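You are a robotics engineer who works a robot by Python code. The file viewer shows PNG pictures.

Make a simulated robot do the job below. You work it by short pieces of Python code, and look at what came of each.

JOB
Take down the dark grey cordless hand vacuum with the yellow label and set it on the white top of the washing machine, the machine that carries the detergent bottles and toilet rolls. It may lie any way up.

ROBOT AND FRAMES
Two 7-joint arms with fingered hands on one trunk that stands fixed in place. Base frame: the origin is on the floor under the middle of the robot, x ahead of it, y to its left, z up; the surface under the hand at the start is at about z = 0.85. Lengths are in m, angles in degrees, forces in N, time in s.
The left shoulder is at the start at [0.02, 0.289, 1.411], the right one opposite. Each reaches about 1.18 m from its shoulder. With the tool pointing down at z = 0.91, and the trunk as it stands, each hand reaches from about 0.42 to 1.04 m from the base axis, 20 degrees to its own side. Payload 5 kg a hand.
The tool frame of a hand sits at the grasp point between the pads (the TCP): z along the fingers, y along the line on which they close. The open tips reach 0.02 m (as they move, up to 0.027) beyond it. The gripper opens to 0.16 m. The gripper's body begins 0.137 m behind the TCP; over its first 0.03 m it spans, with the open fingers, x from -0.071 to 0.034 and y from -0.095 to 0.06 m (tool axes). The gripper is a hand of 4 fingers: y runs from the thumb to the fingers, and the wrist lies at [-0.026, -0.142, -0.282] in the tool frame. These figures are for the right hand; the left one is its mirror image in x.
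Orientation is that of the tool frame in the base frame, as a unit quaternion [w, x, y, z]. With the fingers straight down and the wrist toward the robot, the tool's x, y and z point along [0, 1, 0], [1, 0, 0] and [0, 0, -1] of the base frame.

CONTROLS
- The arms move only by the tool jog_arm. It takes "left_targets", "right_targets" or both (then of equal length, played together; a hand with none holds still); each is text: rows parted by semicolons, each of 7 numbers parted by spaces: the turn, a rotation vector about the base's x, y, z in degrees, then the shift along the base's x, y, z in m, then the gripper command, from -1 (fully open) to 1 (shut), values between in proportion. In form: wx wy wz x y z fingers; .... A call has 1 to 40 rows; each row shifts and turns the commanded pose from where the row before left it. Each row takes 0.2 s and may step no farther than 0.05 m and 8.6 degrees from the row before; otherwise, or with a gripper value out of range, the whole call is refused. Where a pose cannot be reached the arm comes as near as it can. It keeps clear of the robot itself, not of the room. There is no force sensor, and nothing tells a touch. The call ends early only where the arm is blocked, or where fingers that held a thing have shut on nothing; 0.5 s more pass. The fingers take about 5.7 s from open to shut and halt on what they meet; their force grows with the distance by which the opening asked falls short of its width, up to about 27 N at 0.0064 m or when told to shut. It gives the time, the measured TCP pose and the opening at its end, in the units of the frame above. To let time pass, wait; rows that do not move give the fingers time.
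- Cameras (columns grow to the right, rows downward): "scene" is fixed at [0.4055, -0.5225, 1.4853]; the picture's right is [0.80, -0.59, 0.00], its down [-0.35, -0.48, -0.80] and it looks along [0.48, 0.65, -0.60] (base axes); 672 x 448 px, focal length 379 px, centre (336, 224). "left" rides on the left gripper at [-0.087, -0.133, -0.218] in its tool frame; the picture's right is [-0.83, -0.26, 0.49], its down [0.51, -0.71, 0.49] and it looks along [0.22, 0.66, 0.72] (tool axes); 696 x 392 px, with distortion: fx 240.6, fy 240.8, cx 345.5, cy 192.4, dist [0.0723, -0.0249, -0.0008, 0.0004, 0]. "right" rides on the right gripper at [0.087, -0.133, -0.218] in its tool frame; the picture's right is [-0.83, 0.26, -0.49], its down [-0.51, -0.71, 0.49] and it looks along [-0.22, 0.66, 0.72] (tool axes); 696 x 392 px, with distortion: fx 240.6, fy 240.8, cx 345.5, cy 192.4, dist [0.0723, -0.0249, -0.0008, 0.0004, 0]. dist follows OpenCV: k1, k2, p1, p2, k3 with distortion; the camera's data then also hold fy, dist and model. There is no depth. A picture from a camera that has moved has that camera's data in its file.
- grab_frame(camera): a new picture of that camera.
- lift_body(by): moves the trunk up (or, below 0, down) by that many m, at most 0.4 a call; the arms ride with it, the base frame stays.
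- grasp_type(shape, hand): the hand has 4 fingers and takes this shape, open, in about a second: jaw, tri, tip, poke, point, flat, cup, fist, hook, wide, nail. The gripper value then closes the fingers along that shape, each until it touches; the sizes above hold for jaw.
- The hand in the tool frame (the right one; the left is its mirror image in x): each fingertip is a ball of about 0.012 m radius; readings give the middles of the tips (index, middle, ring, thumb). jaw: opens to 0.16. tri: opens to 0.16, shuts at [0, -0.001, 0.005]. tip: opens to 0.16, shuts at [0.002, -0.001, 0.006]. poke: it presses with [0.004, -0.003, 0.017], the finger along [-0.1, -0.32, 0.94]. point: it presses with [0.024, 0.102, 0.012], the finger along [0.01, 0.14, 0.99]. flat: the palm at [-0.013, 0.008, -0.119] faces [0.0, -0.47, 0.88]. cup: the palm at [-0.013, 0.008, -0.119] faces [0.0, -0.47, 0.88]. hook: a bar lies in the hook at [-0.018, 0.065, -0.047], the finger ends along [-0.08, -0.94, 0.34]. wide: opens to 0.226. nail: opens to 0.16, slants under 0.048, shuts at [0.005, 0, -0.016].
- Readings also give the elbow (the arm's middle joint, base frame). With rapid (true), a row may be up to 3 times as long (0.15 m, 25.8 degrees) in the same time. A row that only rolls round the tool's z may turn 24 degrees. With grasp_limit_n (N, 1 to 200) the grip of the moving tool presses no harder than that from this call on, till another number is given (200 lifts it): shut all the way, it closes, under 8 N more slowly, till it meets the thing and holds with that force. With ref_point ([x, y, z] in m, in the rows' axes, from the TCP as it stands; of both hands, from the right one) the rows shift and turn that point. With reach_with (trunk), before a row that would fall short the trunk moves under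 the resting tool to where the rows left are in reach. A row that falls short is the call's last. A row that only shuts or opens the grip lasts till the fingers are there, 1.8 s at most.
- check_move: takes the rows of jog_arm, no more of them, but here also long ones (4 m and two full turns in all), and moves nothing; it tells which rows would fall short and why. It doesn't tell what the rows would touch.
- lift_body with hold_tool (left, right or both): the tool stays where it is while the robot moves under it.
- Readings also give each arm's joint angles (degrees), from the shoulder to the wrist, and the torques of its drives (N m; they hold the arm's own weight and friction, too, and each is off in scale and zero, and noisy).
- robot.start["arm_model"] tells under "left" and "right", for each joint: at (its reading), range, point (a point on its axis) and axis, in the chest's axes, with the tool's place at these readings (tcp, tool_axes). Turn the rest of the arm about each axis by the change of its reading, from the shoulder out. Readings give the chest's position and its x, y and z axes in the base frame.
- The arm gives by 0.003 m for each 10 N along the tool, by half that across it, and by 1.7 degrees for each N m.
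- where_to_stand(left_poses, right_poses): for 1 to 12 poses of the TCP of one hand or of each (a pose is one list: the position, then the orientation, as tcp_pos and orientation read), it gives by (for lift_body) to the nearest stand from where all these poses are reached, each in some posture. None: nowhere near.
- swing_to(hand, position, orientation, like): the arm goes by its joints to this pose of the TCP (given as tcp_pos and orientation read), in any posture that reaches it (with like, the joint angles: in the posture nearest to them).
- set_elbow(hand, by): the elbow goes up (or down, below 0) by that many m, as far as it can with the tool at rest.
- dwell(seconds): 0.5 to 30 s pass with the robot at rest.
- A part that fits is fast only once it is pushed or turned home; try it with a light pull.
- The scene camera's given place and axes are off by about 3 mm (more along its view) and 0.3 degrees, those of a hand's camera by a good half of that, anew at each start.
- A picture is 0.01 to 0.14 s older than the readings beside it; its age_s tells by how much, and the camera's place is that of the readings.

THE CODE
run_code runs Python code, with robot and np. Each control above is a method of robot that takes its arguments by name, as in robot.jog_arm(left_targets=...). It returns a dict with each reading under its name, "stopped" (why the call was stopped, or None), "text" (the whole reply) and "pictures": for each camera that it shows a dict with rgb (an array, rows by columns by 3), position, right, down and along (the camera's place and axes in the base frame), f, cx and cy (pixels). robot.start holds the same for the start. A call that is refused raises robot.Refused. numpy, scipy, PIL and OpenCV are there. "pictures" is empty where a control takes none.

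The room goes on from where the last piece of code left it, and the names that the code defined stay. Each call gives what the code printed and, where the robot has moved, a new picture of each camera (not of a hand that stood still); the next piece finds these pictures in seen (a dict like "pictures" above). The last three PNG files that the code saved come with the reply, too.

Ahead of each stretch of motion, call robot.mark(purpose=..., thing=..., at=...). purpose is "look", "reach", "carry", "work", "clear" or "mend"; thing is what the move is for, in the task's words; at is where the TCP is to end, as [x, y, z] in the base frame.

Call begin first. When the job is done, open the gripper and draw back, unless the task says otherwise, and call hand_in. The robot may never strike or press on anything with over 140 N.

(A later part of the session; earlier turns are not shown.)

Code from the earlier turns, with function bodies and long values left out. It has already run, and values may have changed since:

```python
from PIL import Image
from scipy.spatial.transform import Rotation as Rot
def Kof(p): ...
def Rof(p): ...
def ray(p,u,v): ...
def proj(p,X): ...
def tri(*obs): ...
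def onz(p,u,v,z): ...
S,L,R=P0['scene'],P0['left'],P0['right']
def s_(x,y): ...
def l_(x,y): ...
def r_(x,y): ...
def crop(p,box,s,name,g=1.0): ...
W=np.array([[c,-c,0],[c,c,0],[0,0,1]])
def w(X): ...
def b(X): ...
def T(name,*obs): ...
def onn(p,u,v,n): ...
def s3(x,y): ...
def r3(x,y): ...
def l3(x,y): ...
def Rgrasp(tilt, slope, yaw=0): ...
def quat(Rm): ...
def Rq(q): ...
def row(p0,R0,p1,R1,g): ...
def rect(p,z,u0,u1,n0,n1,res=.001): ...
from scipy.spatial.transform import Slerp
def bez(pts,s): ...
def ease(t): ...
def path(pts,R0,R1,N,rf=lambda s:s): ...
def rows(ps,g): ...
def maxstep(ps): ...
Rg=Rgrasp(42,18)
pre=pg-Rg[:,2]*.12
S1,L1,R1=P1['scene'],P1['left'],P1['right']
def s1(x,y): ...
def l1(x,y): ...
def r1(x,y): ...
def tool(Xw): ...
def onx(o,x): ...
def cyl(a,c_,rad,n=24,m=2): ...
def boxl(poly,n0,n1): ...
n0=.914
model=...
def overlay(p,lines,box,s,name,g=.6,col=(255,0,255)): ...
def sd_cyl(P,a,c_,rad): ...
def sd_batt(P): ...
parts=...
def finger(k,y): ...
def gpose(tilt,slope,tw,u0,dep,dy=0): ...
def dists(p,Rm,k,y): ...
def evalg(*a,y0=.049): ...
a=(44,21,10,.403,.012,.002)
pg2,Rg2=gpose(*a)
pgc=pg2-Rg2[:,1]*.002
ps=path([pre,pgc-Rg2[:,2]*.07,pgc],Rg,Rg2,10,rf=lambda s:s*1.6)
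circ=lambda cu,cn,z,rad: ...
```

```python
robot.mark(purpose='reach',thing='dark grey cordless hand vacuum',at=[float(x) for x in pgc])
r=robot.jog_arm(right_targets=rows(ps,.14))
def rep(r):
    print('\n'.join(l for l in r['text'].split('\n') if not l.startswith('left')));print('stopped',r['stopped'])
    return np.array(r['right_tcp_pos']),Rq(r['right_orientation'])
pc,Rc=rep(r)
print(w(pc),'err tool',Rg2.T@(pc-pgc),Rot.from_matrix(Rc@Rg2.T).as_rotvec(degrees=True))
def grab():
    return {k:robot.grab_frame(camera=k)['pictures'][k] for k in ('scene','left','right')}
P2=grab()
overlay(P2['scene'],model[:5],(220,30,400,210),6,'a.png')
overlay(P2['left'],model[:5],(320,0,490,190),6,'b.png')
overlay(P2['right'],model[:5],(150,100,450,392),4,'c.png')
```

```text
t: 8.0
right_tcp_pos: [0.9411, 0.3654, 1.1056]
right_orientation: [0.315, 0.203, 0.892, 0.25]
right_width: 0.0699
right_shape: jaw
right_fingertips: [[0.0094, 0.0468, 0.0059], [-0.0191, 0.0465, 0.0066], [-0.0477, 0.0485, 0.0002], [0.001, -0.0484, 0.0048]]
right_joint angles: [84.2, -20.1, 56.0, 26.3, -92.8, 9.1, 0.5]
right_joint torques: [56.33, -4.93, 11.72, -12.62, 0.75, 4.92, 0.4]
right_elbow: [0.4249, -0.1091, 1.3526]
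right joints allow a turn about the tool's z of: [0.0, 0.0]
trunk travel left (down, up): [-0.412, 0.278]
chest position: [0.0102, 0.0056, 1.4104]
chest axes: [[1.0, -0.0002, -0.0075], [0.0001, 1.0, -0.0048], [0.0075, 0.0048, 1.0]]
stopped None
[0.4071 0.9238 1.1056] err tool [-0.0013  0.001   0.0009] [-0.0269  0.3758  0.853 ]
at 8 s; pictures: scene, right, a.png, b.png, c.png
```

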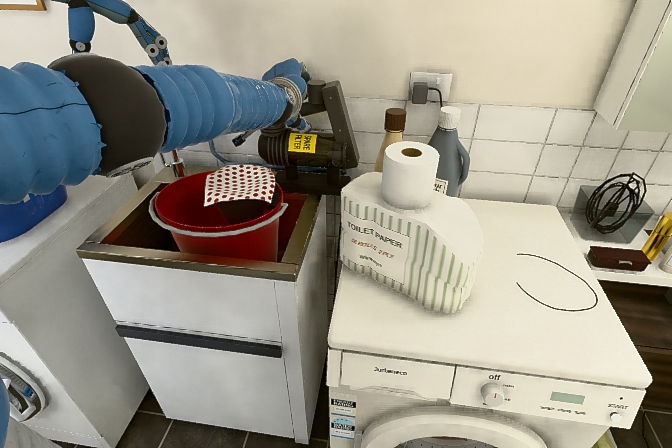

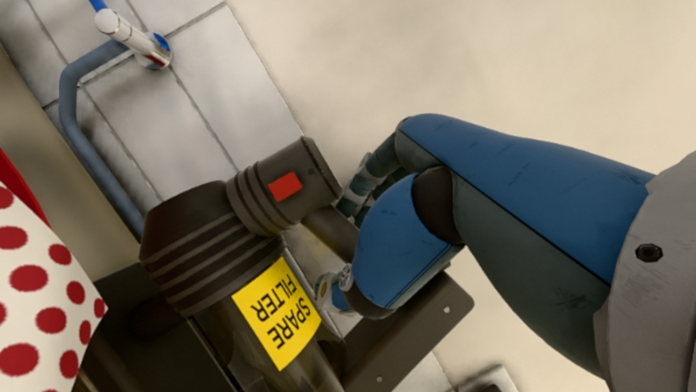

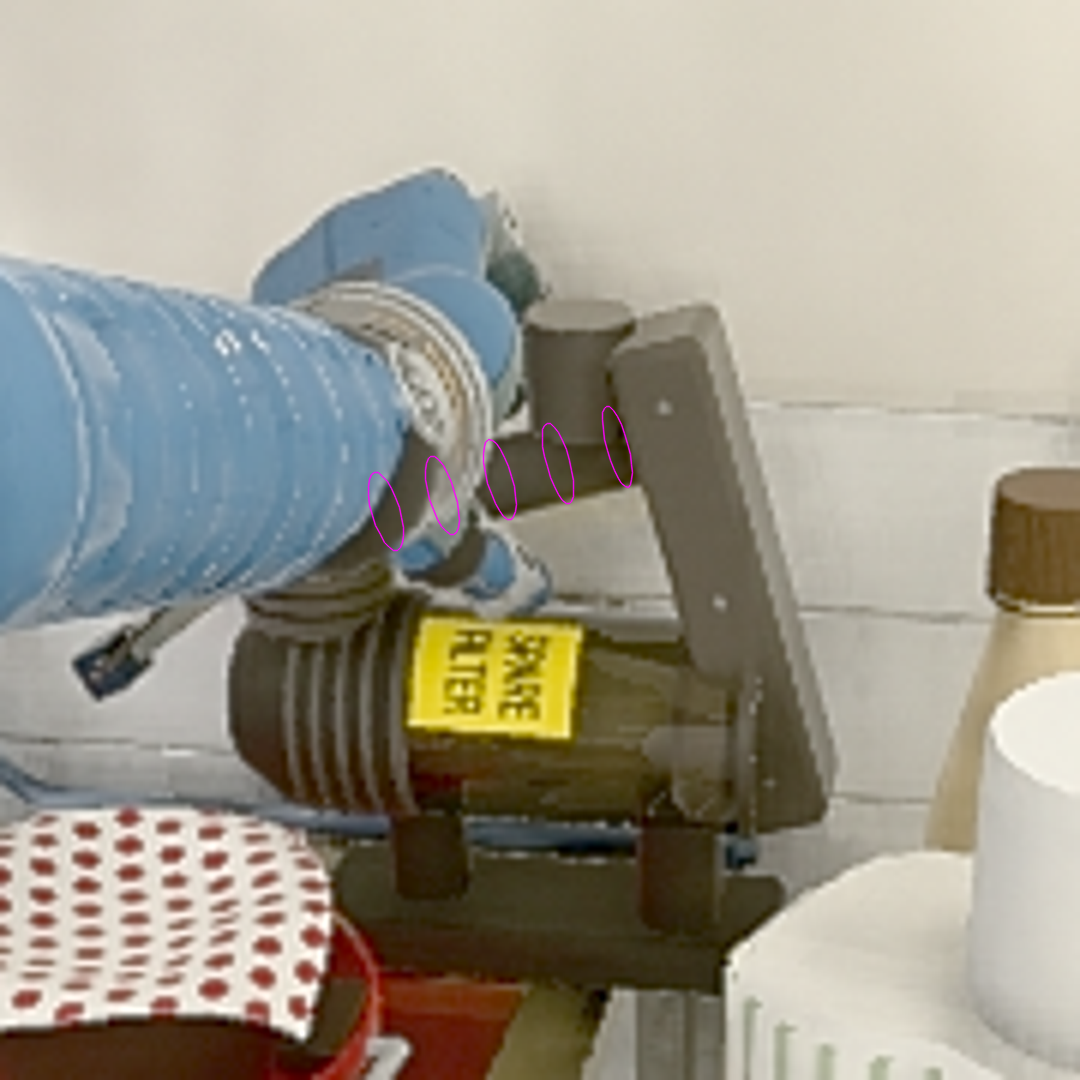

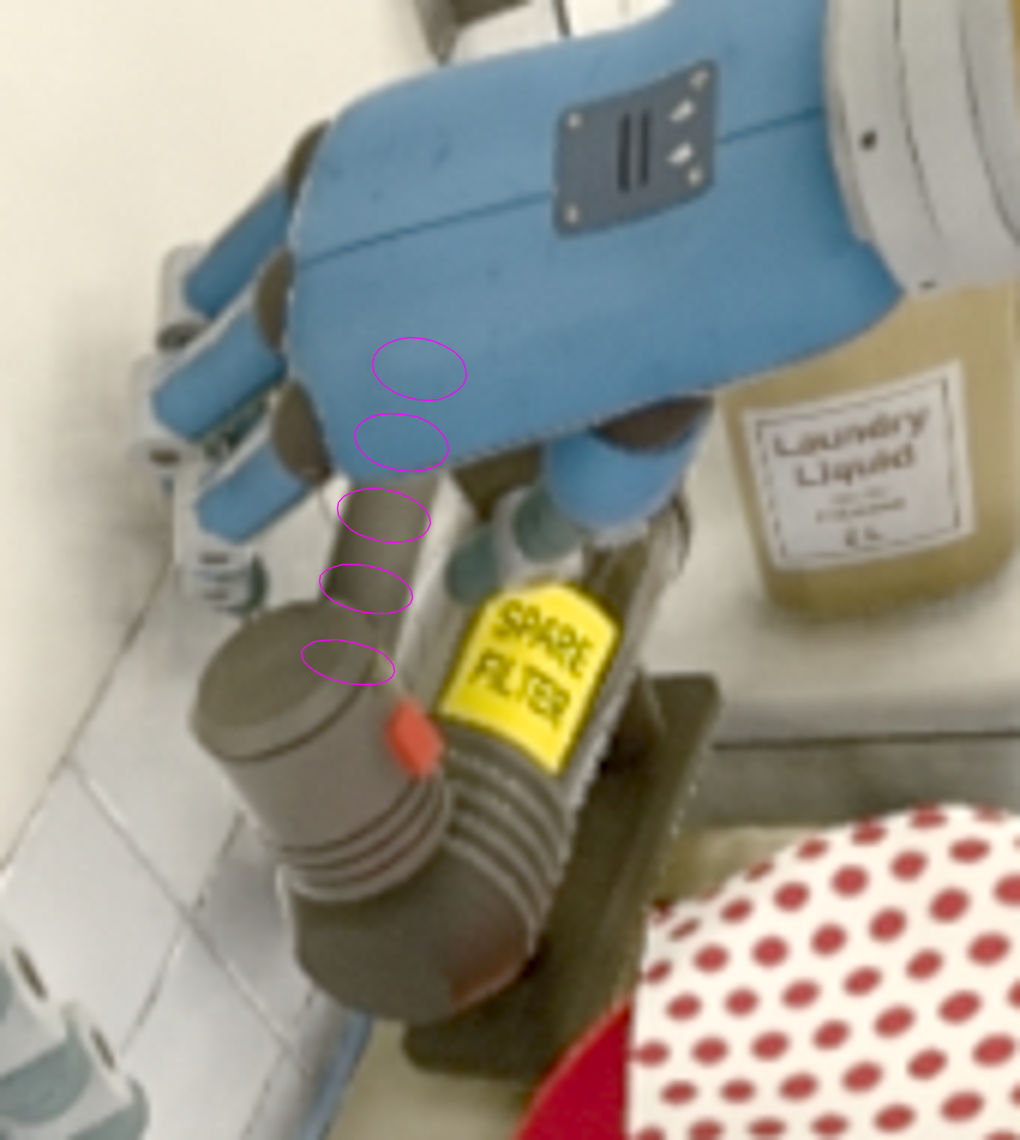

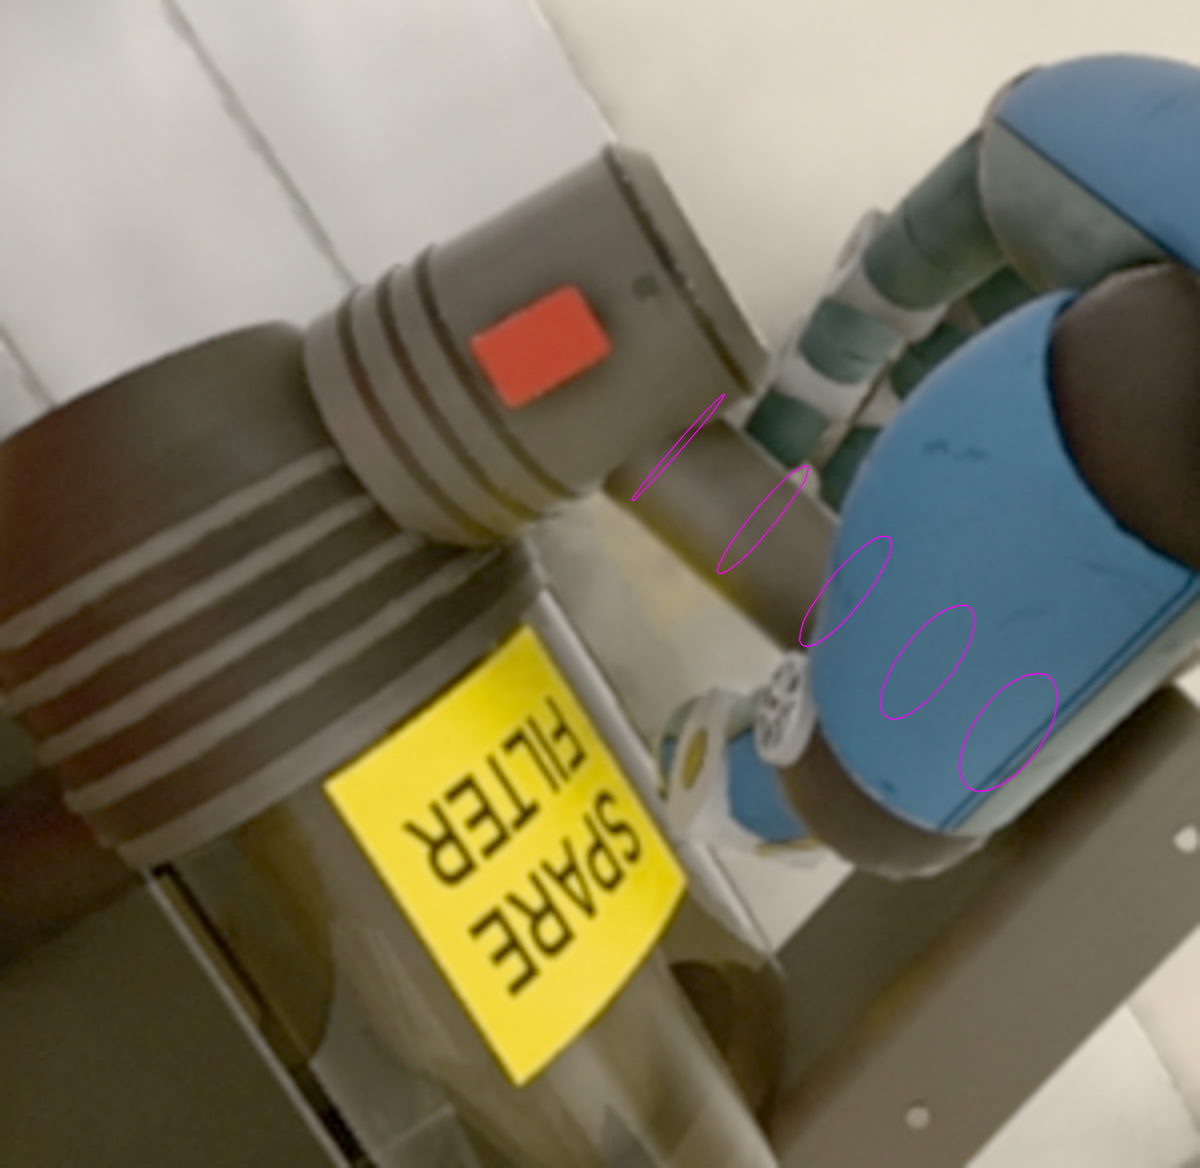

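```python
r=robot.jog_arm(right_targets='0 0 0 0 0 0 1')
pc,Rc=rep(r)
P3=grab()
overlay(P3['scene'],model,(220,30,400,210),6,'a.png')
overlay(P3['left'],model,(320,0,490,190),6,'b.png')
overlay(P3['right'],model[:5],(150,100,450,392),4,'c.png')
```

```text
t: 11.1
right_tcp_pos: [0.9413, 0.3649, 1.1031]
right_orientation: [0.314, 0.203, 0.894, 0.249]
right_width: 0.0178
right_shape: jaw
right_fingertips: [[0.0108, 0.0185, 0.0051], [-0.019, 0.0123, 0.0063], [-0.0478, 0.0158, 0.0008], [0.0011, -0.0259, 0.0043]]
right_joint angles: [84.3, -20.2, 55.7, 26.3, -92.9, 9.0, 0.9]
right_joint torques: [61.56, -7.16, 14.09, -12.94, 0.9, 6.82, 0.42]
right_elbow: [0.4249, -0.1091, 1.3526]
right joints allow a turn about the tool's z of: [0.0, 0.0]
trunk travel left (down, up): [-0.412, 0.278]
chest position: [0.0114, 0.0069, 1.4097]
chest axes: [[1.0, -0.0003, -0.0083], [0.0002, 1.0, -0.0047], [0.0083, 0.0047, 1.0]]
stopped None
at 11 s; pictures: scene, right, a.png, b.png, c.png
```

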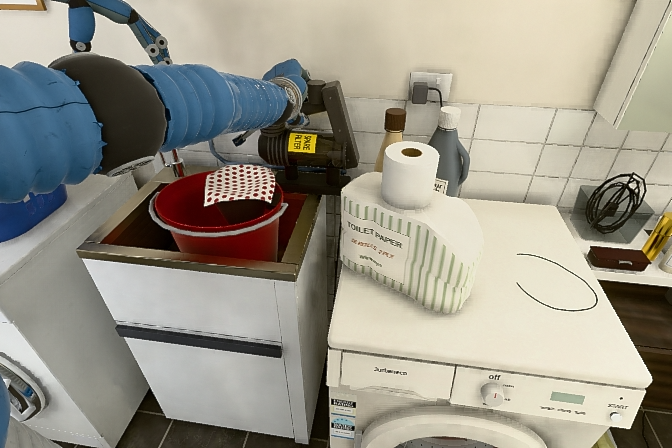

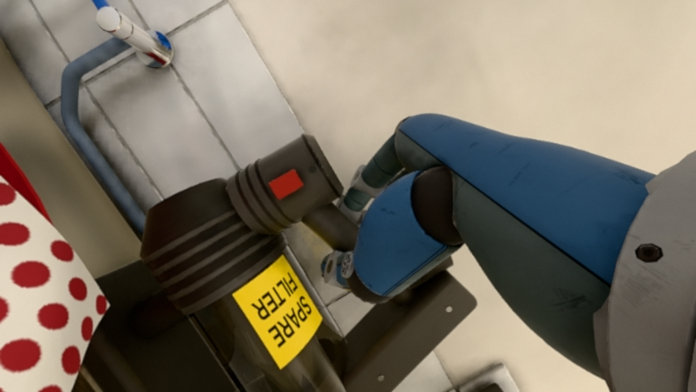

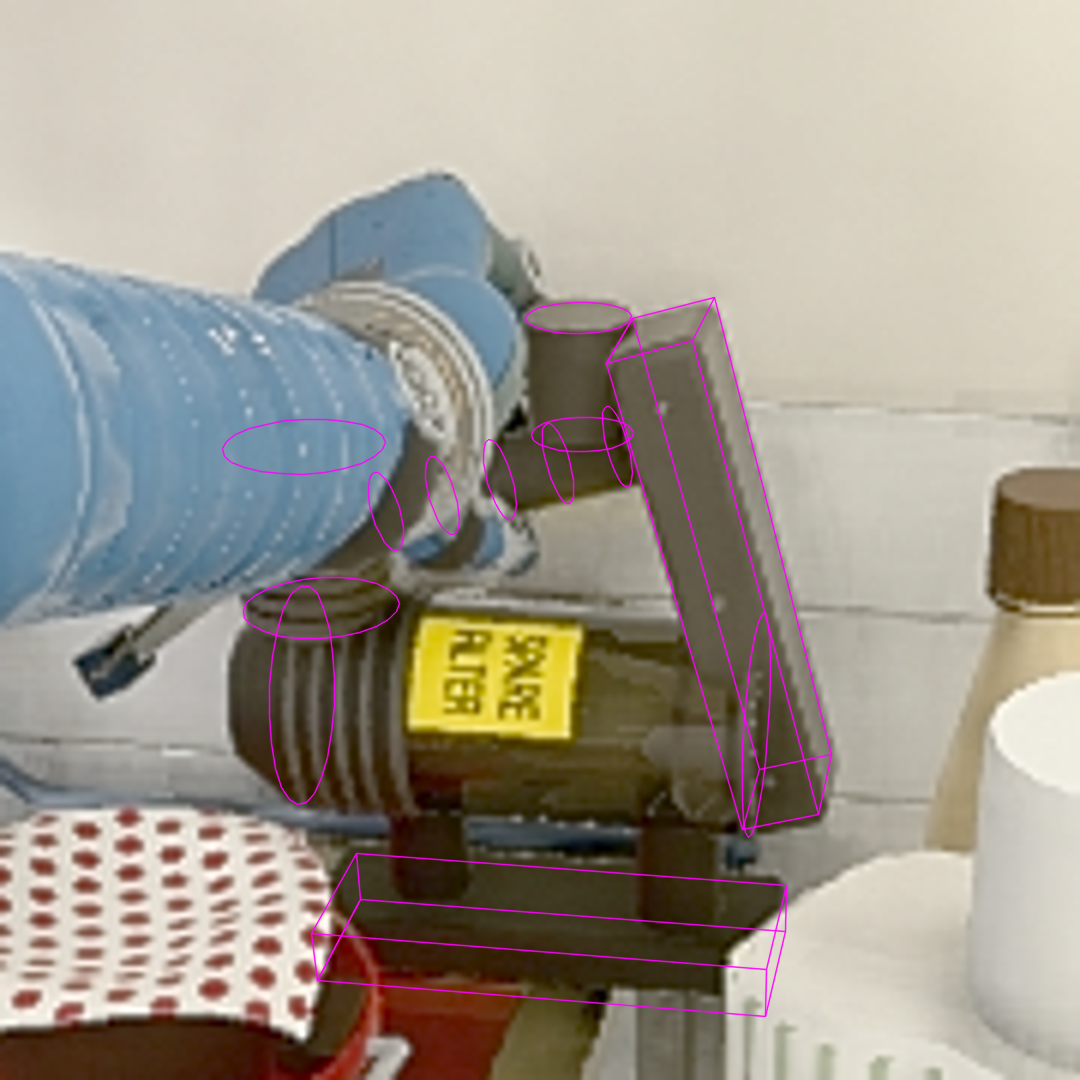

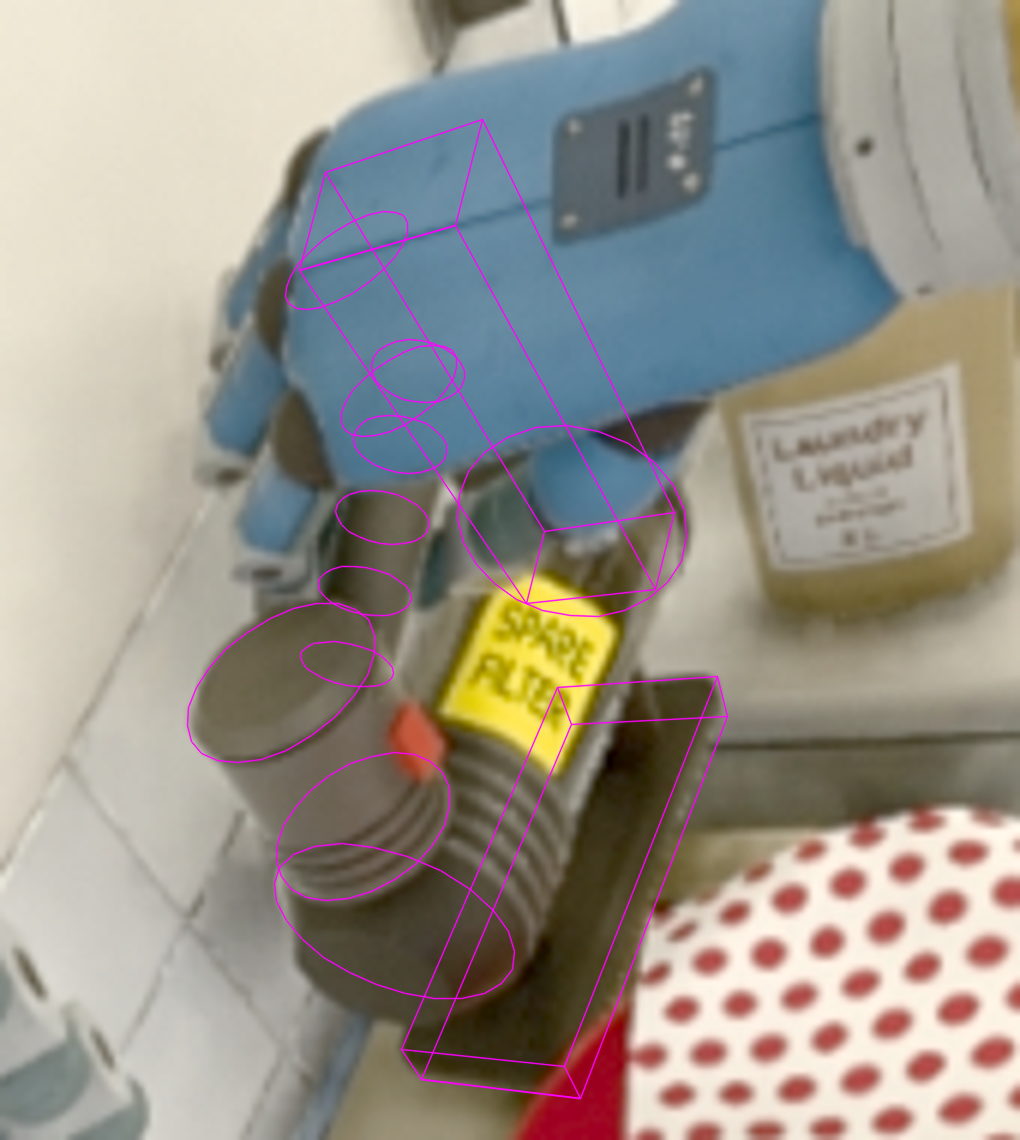

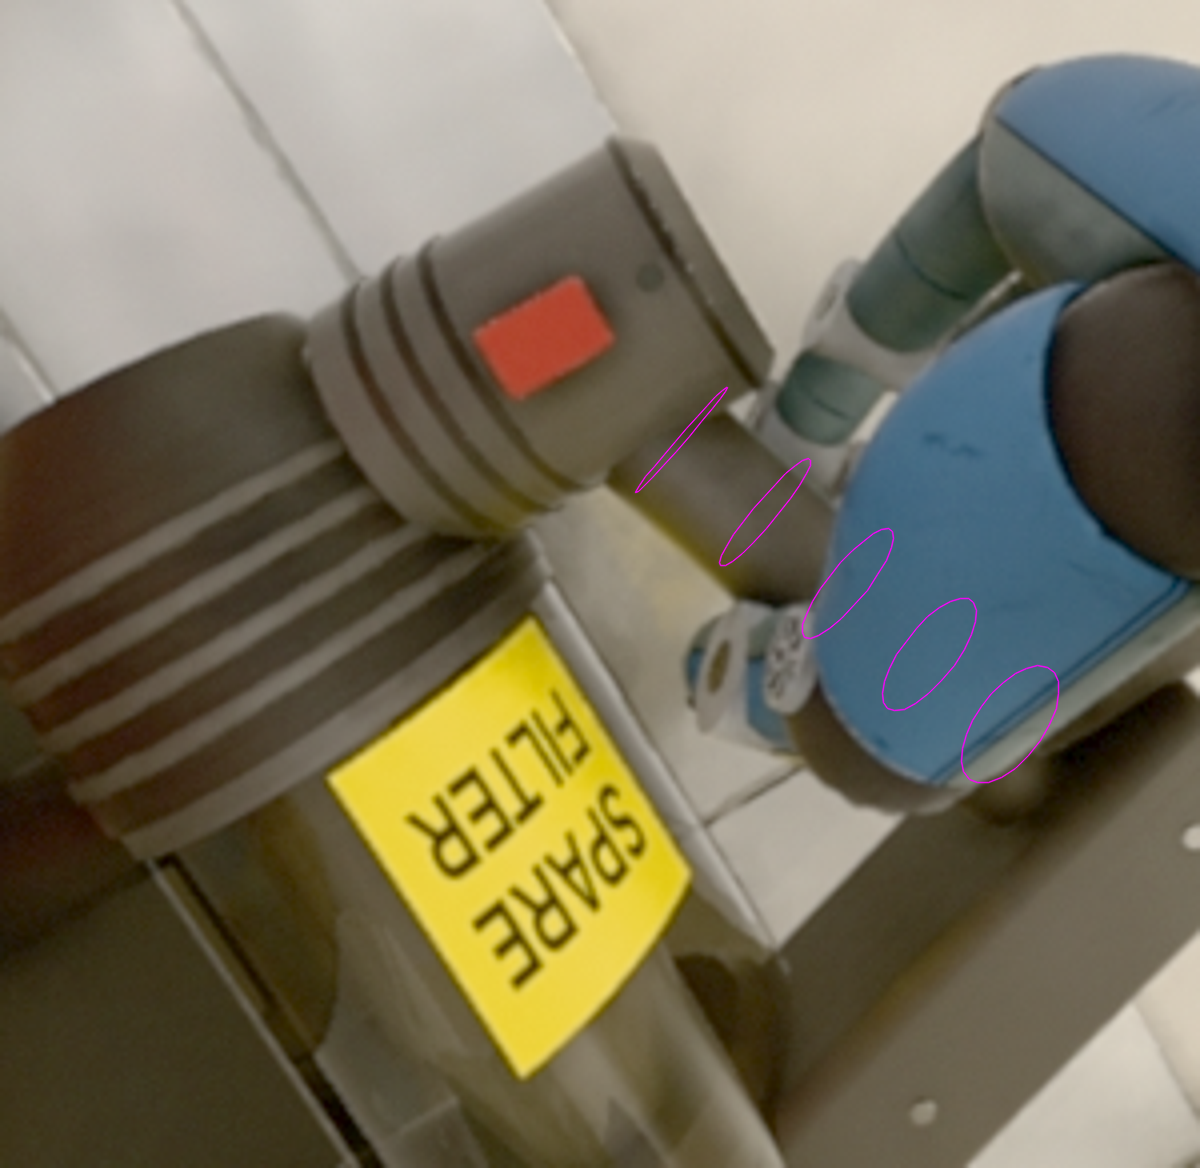

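```python
robot.mark(purpose='carry',thing='dark grey cordless hand vacuum',at=[float(x) for x in b([.995,.47,1.085])])
p1=pgc+b([0,-.005,.06])
ps=path([pgc,p1],Rg2,Rg2,6)
r=robot.jog_arm(right_targets=rows(ps,1))
pc,Rc=rep(r);print(w(pc))
P4=grab()
m2=[l+w(pc)-w([0.9413, 0.3649, 1.1031]) for l in model]
overlay(P4['scene'],m2,(220,20,400,210),6,'a.png')
overlay(P4['left'],m2,(320,0,490,190),6,'b.png')
overlay(P4['right'],m2[:5],(150,100,450,392),4,'c.png')
```

```text
t: 12.8
right_tcp_pos: [0.9368, 0.3598, 1.1662]
right_orientation: [0.314, 0.205, 0.893, 0.251]
right_width: 0.0164
right_shape: jaw
right_fingertips: [[0.0113, 0.0175, 0.0043], [-0.0192, 0.0109, 0.0055], [-0.0477, 0.0132, -0.0006], [0.0032, -0.0263, 0.0047]]
right_joint angles: [92.4, -15.5, 57.0, 38.6, -56.4, 7.6, -32.7]
right_joint torques: [68.57, 0.0, 19.48, -17.61, -0.15, 8.85, 0.19]
right_elbow: [0.4435, -0.139, 1.4086]
right joints allow a turn about the tool's z of: [0.0, 0.0]
trunk travel left (down, up): [-0.412, 0.278]
chest position: [0.0118, 0.0064, 1.4081]
chest axes: [[1.0, -0.0001, -0.0088], [0.0, 1.0, -0.0047], [0.0088, 0.0047, 0.9999]]
stopped None
[0.408  0.9168 1.1662]
at 13 s; pictures: scene, right, a.png, b.png, c.png
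```

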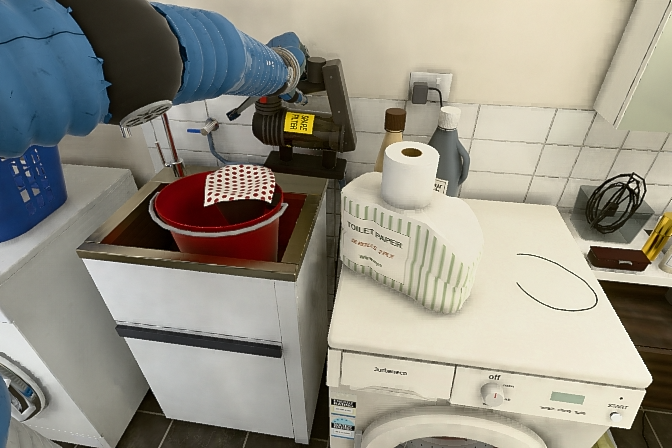

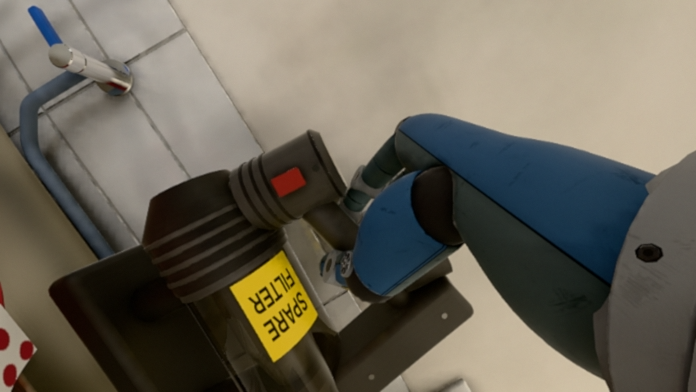

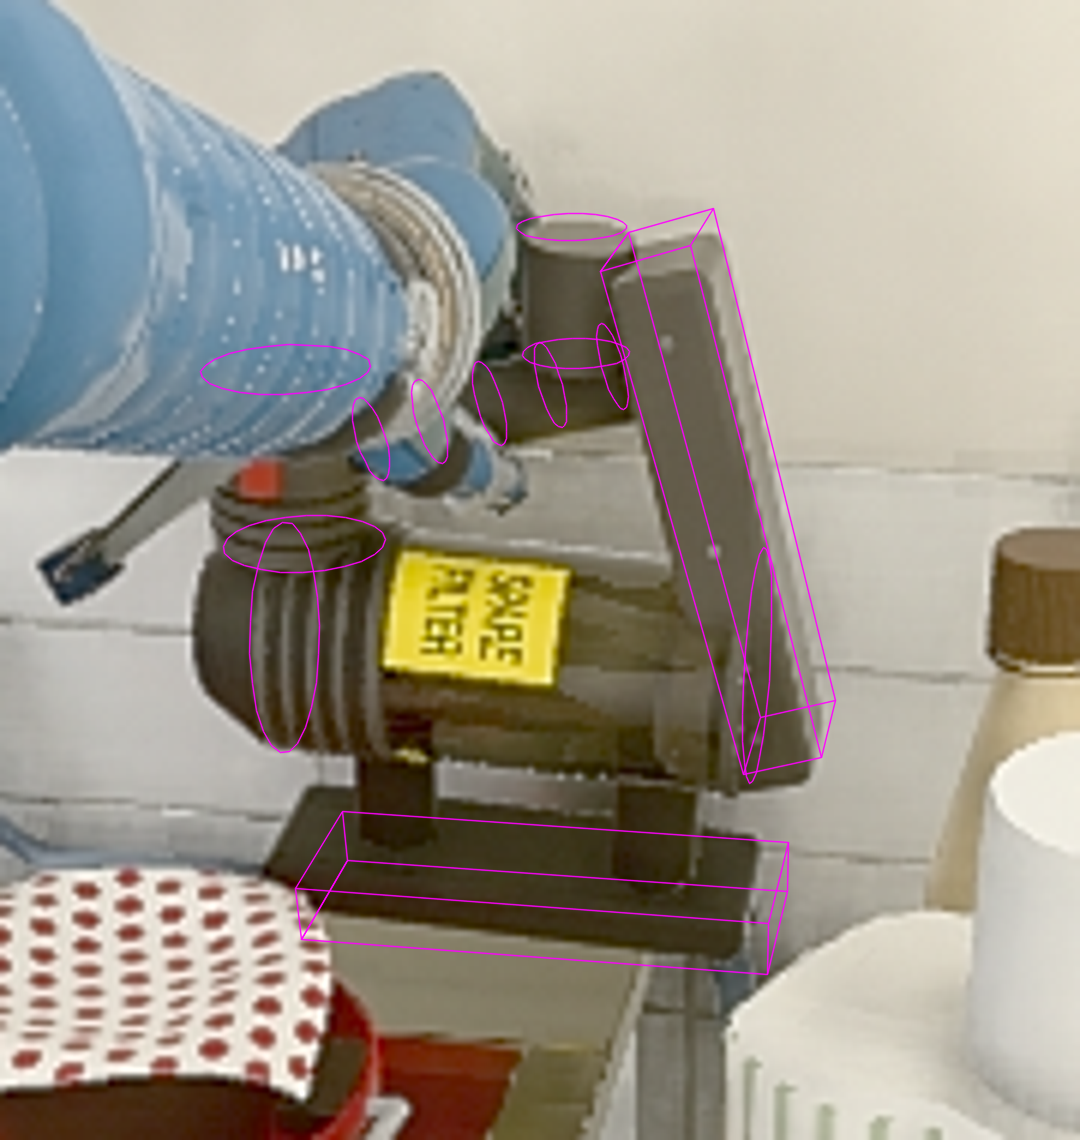

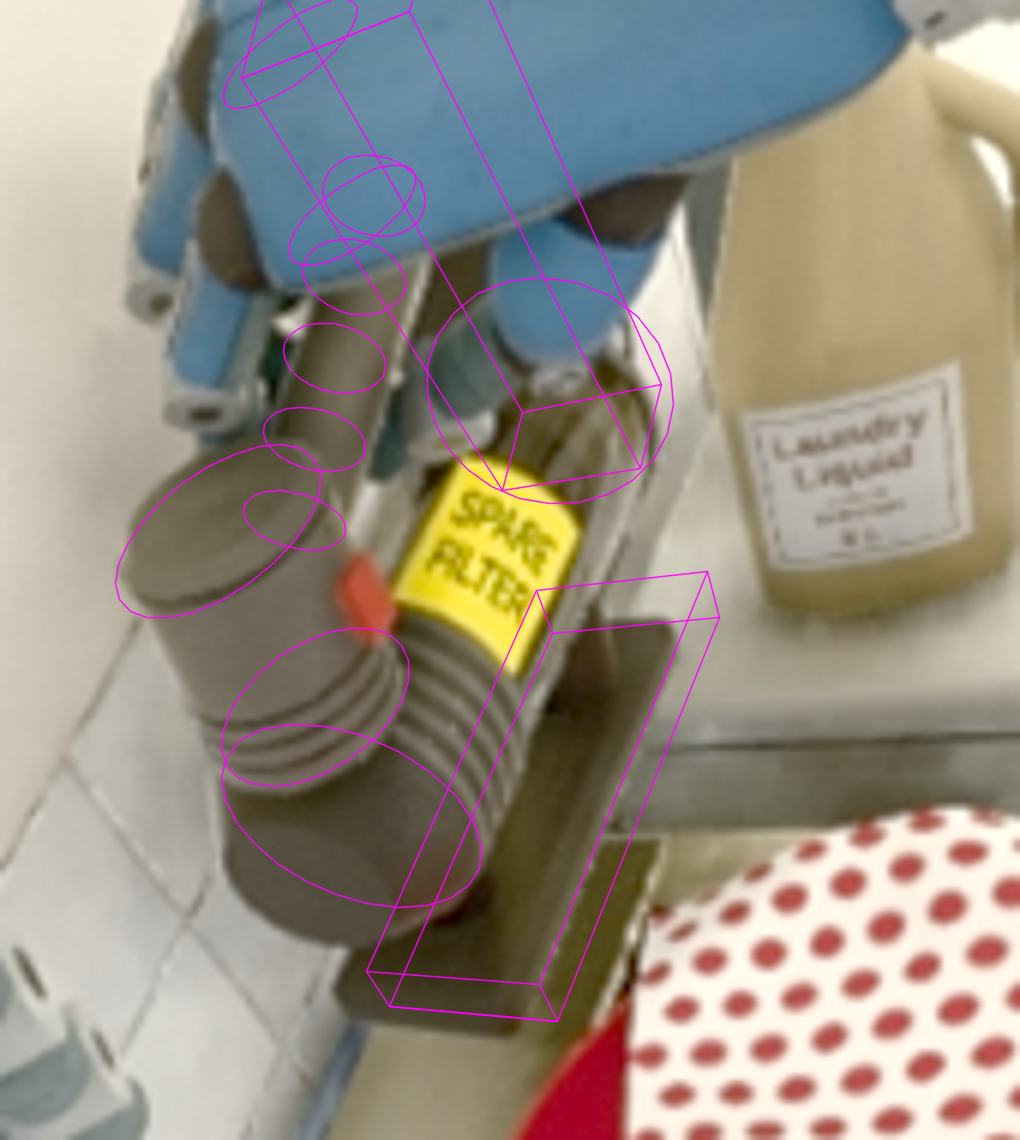

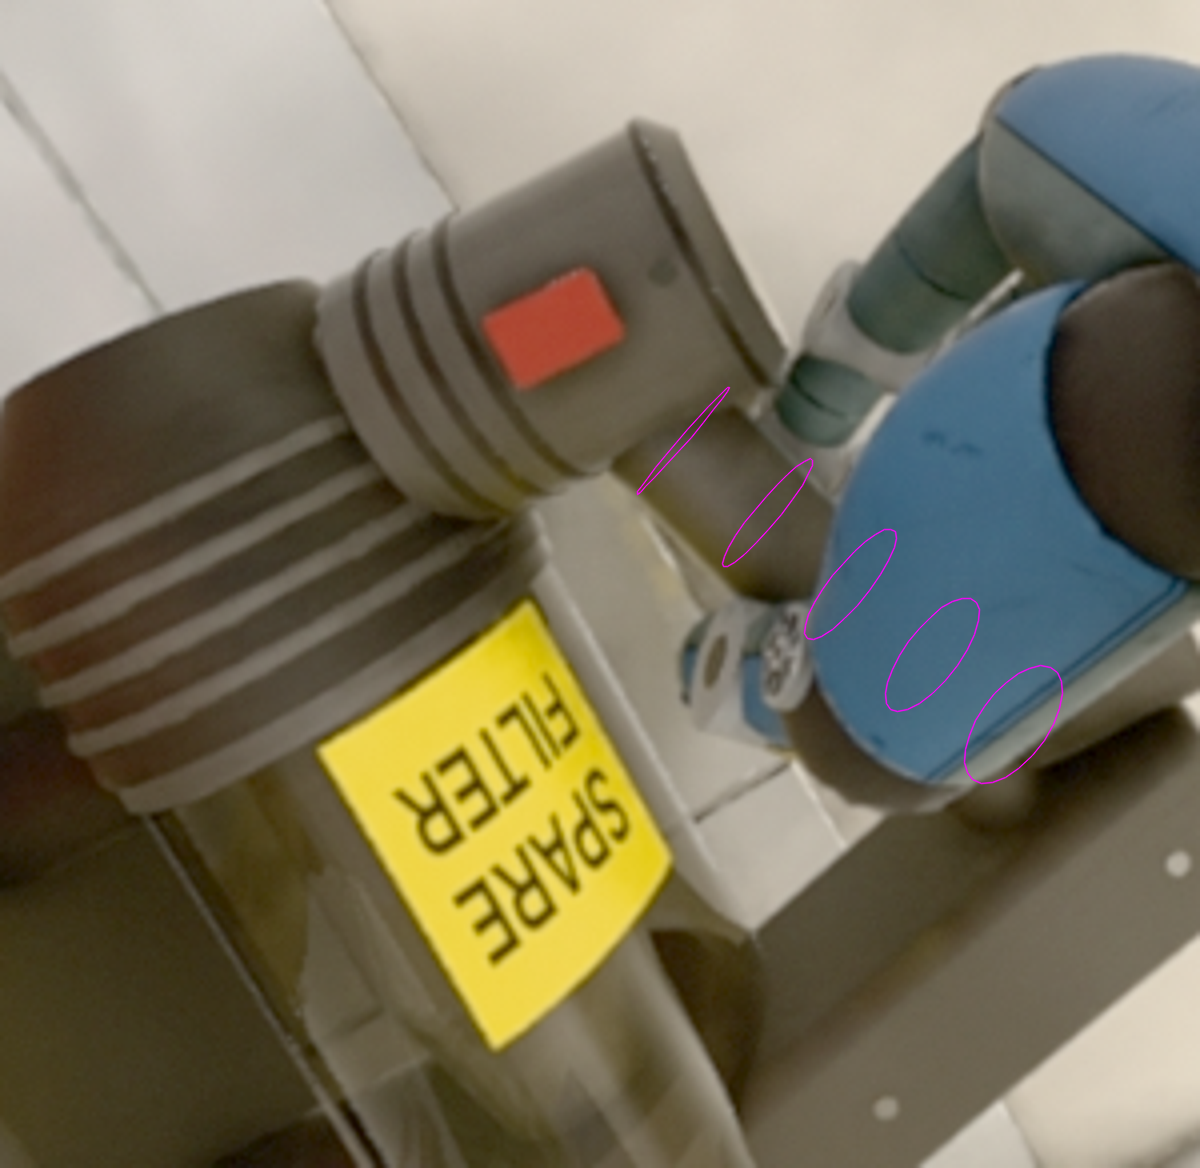

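```python
from scipy.optimize import least_squares
F=dict(TR=[.4541,.899,1.053],BR=[.4548,.8621,1.0147],TL=[.3772,.899,1.053],BL=[.3777,.8622,1.0145],red=[.3231,.8705,1.0958],s1=[.4964,.8827,1.1631],s2=[.5205,.8828,1.0753],pFR=[.5445,.8723,.890])
F={k:np.array(v) for k,v in F.items()}
C0=np.array([.428,.914,.872])  # middle of the foot plate's underside
def fit(obs,x0=None):
    def res(x):
        Rm=Rot.from_rotvec(x[:3]).as_matrix()
        return np.concatenate([proj(p,b(Rm@(F[k]-C0)+x[3:]))[0]-uv for p,k,uv in obs])
    s=least_squares(res,x0 if x0 is not None else np.r_[0,0,0,C0])
    print('rot',np.degrees(s.x[:3]),'foot',s.x[3:],'rms',np.sqrt(np.mean(s.fun**2)).round(2));return s.x
def O(p,x0,y0,s,**kw): return [(p,k,np.array([x0+v[0]/s-.5,y0+v[1]/s-.5])) for k,v in kw.items()]
ref_r=O(P2['right'],150,100,4,TL=(528,625),TR=(687,881),BL=(325,785),BR=(522,1087),red=(541,346),s1=(1187,838),s2=(917,1115))
xr0=fit(ref_r)
o_r=O(P4['right'],150,100,4,TL=(529,599),TR=(673,858),BL=(317,748),BR=(495,1051),red=(554,328),s1=(1177,863),s2=(885,1107))
o_s=O(P4['scene'],220,20,6,TL=(397,550),TR=(570,568),BL=(383,667),BR=(555,686),s1=(668,342),s2=(713,550))
o_l=O(P4['left'],320,0,6,TL=(392,600),TR=(466,454),BL=(514,678),BR=(584,522),red=(372,602),pFR=(673,628))
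fit(o_r);x=fit(o_s+o_l);fit(o_s+o_l+o_r)
```

```text
rot [-0.1833 -0.0266 -0.5733] foot [0.428  0.913  0.8672] rms 0.59
rot [3.1929 3.7385 0.8147] foot [0.4113 0.9177 0.9302] rms 0.65
rot [2.4139 3.2918 1.764 ] foot [0.4124 0.9173 0.9323] rms 0.48
rot [3.3129 3.5384 0.7118] foot [0.4125 0.9189 0.9305] rms 0.91
at 13 s; pictures: none, as the robot has not moved
```

```python
Rv=Rot.from_rotvec([3.0,3.6,1.5],degrees=True).as_matrix();foot=np.array([.412,.918,.933])
# vacuum in the tool frame
Rvt=Rc.T@W.T@Rv; ft=Rc.T@(b(foot)-pc)
def tool_for(footw,yaw):
    Rt=W.T@Rot.from_euler('z',yaw,degrees=True).as_matrix()@Rvt.T
    return b(footw)-Rt@ft,Rt
model=cyl([.36,n0,1.099],[.47,n0,1.135],.018,m=5)+cyl([.324,n0,1.05],[.324,n0,1.128],.037)+cyl([.454,n0,1.14],[.454,n0,1.191],.023)+cyl([.32,n0,1.003],[.535,n0,1.003],.055,m=4)+cyl([.283,n0,1.003],[.284,n0,1.003],.038,m=1)+boxl([(.308,.872),(.547,.872),(.547,.896),(.308,.896)],.872,.956)+boxl([(.472,1.182),(.509,1.193),(.569,.975),(.533,.964)],.882,.946)
cloud=np.vstack([np.linspace(l[i],l[i+1],max(2,int(np.linalg.norm(l[i+1]-l[i])/.015))) for l in model for i in range(len(l)-1)])
def vac(p,Rt,pts=cloud): return (p+((pts-C0)@Rvt.T+ft)@Rt.T)@W.T
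def sd_pack(P):
    a=np.radians(-26);ax=np.array([[np.cos(a),np.sin(a),0],[-np.sin(a),np.cos(a),0],[0,0,1]])
    q=np.abs((P-[.718,.612,.95])@ax.T)-(np.array([.158,.085,.105])-.03)
    return np.linalg.norm(np.maximum(q,0),axis=1)+np.minimum(q.max(1),0)-.03
obst=dict(bucket=lambda P:sd_cyl(P,[.25,.71,.7],[.25,.71,1.005],.15),pack=sd_pack,roll=lambda P:sd_cyl(P,[.697,.611,1.],[.697,.611,1.157],.056),bottle=lambda P:sd_cyl(P,[.662,.825,.85],[.662,.825,1.16],.06),wall=lambda P:1.005-P[:,1])
am=robot.start['arm_model']['right']
def fk(q,cp=np.array([.0112,.006,1.409]),ca=np.array([[1,0,-.0085],[0,1,-.0047],[.0085,.0047,1]]).T):
    Rm=np.eye(3);t=np.zeros(3);pts=[]
    for i in range(7):
        pt=np.array(am['point'][i]);ax=np.array(am['axis'][i]);ax=ax/np.linalg.norm(ax);pts.append(Rm@pt+t)
        Ri=Rot.from_rotvec(ax*np.radians(q[i]-am['at'][i])).as_matrix()
        t=Rm@(pt-Ri@pt)+t;Rm=Rm@Ri
    return cp+ca@(Rm@am['tcp']+t),ca@Rm@np.array(am['tool_axes']).T,cp+np.array(pts)@ca.T
q0=np.array(r['right_joint angles'])
print(fk(q0)[0],pc,fk(q0)[2][3])
def ik(q,p,Rt):
    f=lambda x:np.r_[fk(x)[0]-p,.3*Rot.from_matrix(fk(x)[1]@Rt.T).as_rotvec(),2e-5*(x-q)]
    return least_squares(f,q).x
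pf,Rf=tool_for([1.012,.46,.85],-6)
ph=pf+[0,0,.05]
print(w(pf))
def resample(pts,R0,R1,N,rf=lambda s:s):
    ss=np.linspace(0,1,400);X=np.array([bez(pts,s) for s in ss]);Ls=np.r_[0,np.cumsum(np.linalg.norm(np.diff(X,axis=0),axis=1))]
    t=np.linspace(0,1,N+1);tm=(t[1:]+t[:-1])/2;v=np.minimum(1,np.minimum(tm/.2,(1-tm)/.25));v=np.sin(v*np.pi/2);d=np.r_[0,np.cumsum(v)]/v.sum()
    sl=Slerp([0,1],Rot.from_matrix([R0,R1]));print('length',Ls[-1])
    return [(bez(pts,np.interp(x*Ls[-1],Ls,ss)),sl(min(1,max(0,rf(x)))).as_matrix()) for x in d]
def test(ps):
    q=q0
    for p_,R_ in ps:
        V=vac(p_,R_);m=min((f(V).min(),n) for n,f in obst.items());q=ik(q,p_,R_);J=fk(q)[2]
        arm=np.vstack([np.linspace(J[1],J[3],20),np.linspace(J[3],J[5],20)])
        print(w(p_).round(3),'%.3f %s'%m,q.round(0),J[3].round(2),np.linalg.norm(arm-S['position'],axis=1).min().round(3))
psA=resample([p1,b([.405,.91,1.40]),b([.42,.62,1.42]),b([.60,.44,1.42]),b([.97,.43,1.42]),ph+[0,0,.22],ph],Rg2,Rf,38)
test(psA);print(maxstep(psA))
print(robot.check_move(right_targets=rows(psA,1)+';0 0 0 0 0 -0.055 1')['text'])
```

```text
[0.9282 0.3568 1.1743] [0.9368 0.3598 1.1662] [ 0.4447 -0.1373  1.4087]
[0.9948 0.4732 1.0822]
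length 1.1044780051303191
[0.406 0.917 1.165] 0.020 bucket [ 88. -17.  63.  33. -65.   5. -31.] [ 0.44 -0.13  1.38] 0.37
[0.406 0.917 1.169] 0.020 bucket [ 89. -17.  62.  34. -64.   5. -32.] [ 0.44 -0.13  1.39] 0.369
[0.406 0.916 1.179] 0.019 bucket [ 91. -17.  59.  35. -59.   6. -32.] [ 0.44 -0.13  1.4 ] 0.367
[0.406 0.914 1.196] 0.017 bucket [ 95. -17.  54.  38. -52.   7. -32.] [ 0.44 -0.13  1.43] 0.363
[0.406 0.909 1.218] 0.013 bucket [ 99. -17.  49.  41. -45.   9. -32.] [ 0.44 -0.13  1.46] 0.358
[0.407 0.898 1.244] 0.011 bucket [105. -16.  45.  47. -39.  10. -32.] [ 0.44 -0.14  1.49] 0.353
[0.41  0.882 1.271] 0.035 bucket [110. -15.  43.  53. -34.  12. -32.] [ 0.43 -0.15  1.53] 0.348
[0.414 0.861 1.297] 0.035 bottle [116. -13.  41.  60. -31.  14. -32.] [ 0.42 -0.16  1.57] 0.342
[0.421 0.835 1.319] 0.036 bottle [120. -11.  40.  66. -29.  16. -32.] [ 0.41 -0.18  1.61] 0.336
[0.43  0.807 1.338] 0.044 bottle [124.  -8.  39.  72. -28.  18. -32.] [ 0.4  -0.2   1.64] 0.33
[0.441 0.778 1.353] 0.032 bottle [128.  -5.  39.  78. -28.  19. -33.] [ 0.39 -0.23  1.66] 0.322
[0.455 0.749 1.366] 0.027 bottle [131.  -1.  39.  83. -29.  20. -33.] [ 0.38 -0.25  1.68] 0.314
[0.471 0.72  1.376] 0.031 bottle [133.   2.  39.  87. -30.  20. -33.] [ 0.37 -0.28  1.69] 0.304
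[0.489 0.692 1.384] 0.031 roll [134.   6.  38.  91. -31.  20. -33.] [ 0.36 -0.31  1.7 ] 0.292
[0.51  0.665 1.391] 0.003 roll [135.  10.  38.  94. -34.  19. -34.] [ 0.35 -0.34  1.71] 0.279
[0.533 0.639 1.396] 0.000 roll [136.  15.  38.  96. -36.  18. -34.] [ 0.34 -0.38  1.71] 0.263
[0.557 0.614 1.4  ] 0.005 roll [136.  19.  39.  97. -39.  16. -34.] [ 0.34 -0.41  1.7 ] 0.244
[0.583 0.591 1.402] 0.008 roll [136.  24.  40.  98. -43.  14. -35.] [ 0.33 -0.44  1.69] 0.217
[0.611 0.57  1.404] 0.011 roll [134.  29.  42.  98. -47.  11. -35.] [ 0.33 -0.48  1.67] 0.186
[0.639 0.551 1.404] 0.013 roll [132.  34.  46.  97. -51.   6. -36.] [ 0.32 -0.51  1.65] 0.153
[0.669 0.533 1.403] 0.013 roll [128.  39.  51.  96. -54.   1. -38.] [ 0.32 -0.55  1.62] 0.117
[0.7   0.518 1.401] 0.013 roll [122.  44.  59.  94. -55.  -4. -43.] [ 0.32 -0.57  1.58] 0.083
[0.732 0.504 1.398] 0.017 roll [117.  47.  66.  91. -54. -10. -49.] [ 0.32 -0.59  1.55] 0.056
[0.764 0.492 1.394] 0.024 roll [111.  49.  73.  88. -51. -14. -56.] [ 0.32 -0.6   1.52] 0.041
[0.797 0.482 1.388] 0.031 roll [107.  50.  79.  84. -48. -18. -62.] [ 0.32 -0.61  1.49] 0.039
[0.83  0.474 1.38 ] 0.044 roll [103.  50.  83.  79. -45. -22. -69.] [ 0.33 -0.61  1.48] 0.046
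[0.862 0.468 1.369] 0.063 roll [ 99.  50.  87.  74. -43. -26. -75.] [ 0.33 -0.6   1.46] 0.056
[0.894 0.464 1.356] 0.070 pack [ 96.  48.  91.  68. -40. -29. -80.] [ 0.34 -0.6   1.44] 0.064
[0.924 0.463 1.338] 0.053 pack [ 93.  46.  94.  61. -38. -33. -86.] [ 0.35 -0.58  1.43] 0.072
[0.95  0.463 1.315] 0.039 pack [ 90.  44.  97.  54. -36. -36. -91.] [ 0.37 -0.57  1.41] 0.08
[0.969 0.465 1.287] 0.032 pack [ 87.  41.  99.  48. -34. -38. -96.] [ 0.38 -0.55  1.4 ] 0.091
[0.982 0.468 1.257] 0.035 pack [  84.   39.  101.   43.  -33.  -40. -100.] [ 0.39 -0.54  1.38] 0.104
[0.989 0.47  1.227] 0.041 pack [  82.   37.  103.   40.  -32.  -41. -104.] [ 0.4  -0.53  1.37] 0.119
[0.993 0.471 1.2  ] 0.042 pack [  80.   36.  104.   37.  -31.  -41. -107.] [ 0.4  -0.52  1.35] 0.132
[0.994 0.472 1.177] 0.032 pack [  78.   35.  105.   35.  -30.  -42. -110.] [ 0.4  -0.51  1.34] 0.144
[0.995 0.473 1.158] 0.027 pack [  77.   34.  106.   33.  -30.  -42. -112.] [ 0.4  -0.5   1.33] 0.153
[0.995 0.473 1.144] 0.025 pack [  76.   33.  107.   32.  -29.  -42. -113.] [ 0.41 -0.5   1.33] 0.16
[0.995 0.473 1.135] 0.024 pack [  75.   32.  107.   31.  -29.  -42. -114.] [ 0.41 -0.5   1.32] 0.164
[0.995 0.473 1.132] 0.024 pack [  75.   32.  107.   31.  -29.  -42. -115.] [ 0.41 -0.5   1.32] 0.166
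(np.float64(0.034723765087352934), np.float64(0.25633766349178766))
every row is in reach
right fingertips at the last pose, as now bent (base frame): [[1.038, -0.349, 1.079], [1.056, -0.372, 1.09], [1.071, -0.387, 1.111], [1.029, -0.389, 1.061]]
at 13 s; pictures: scene
```

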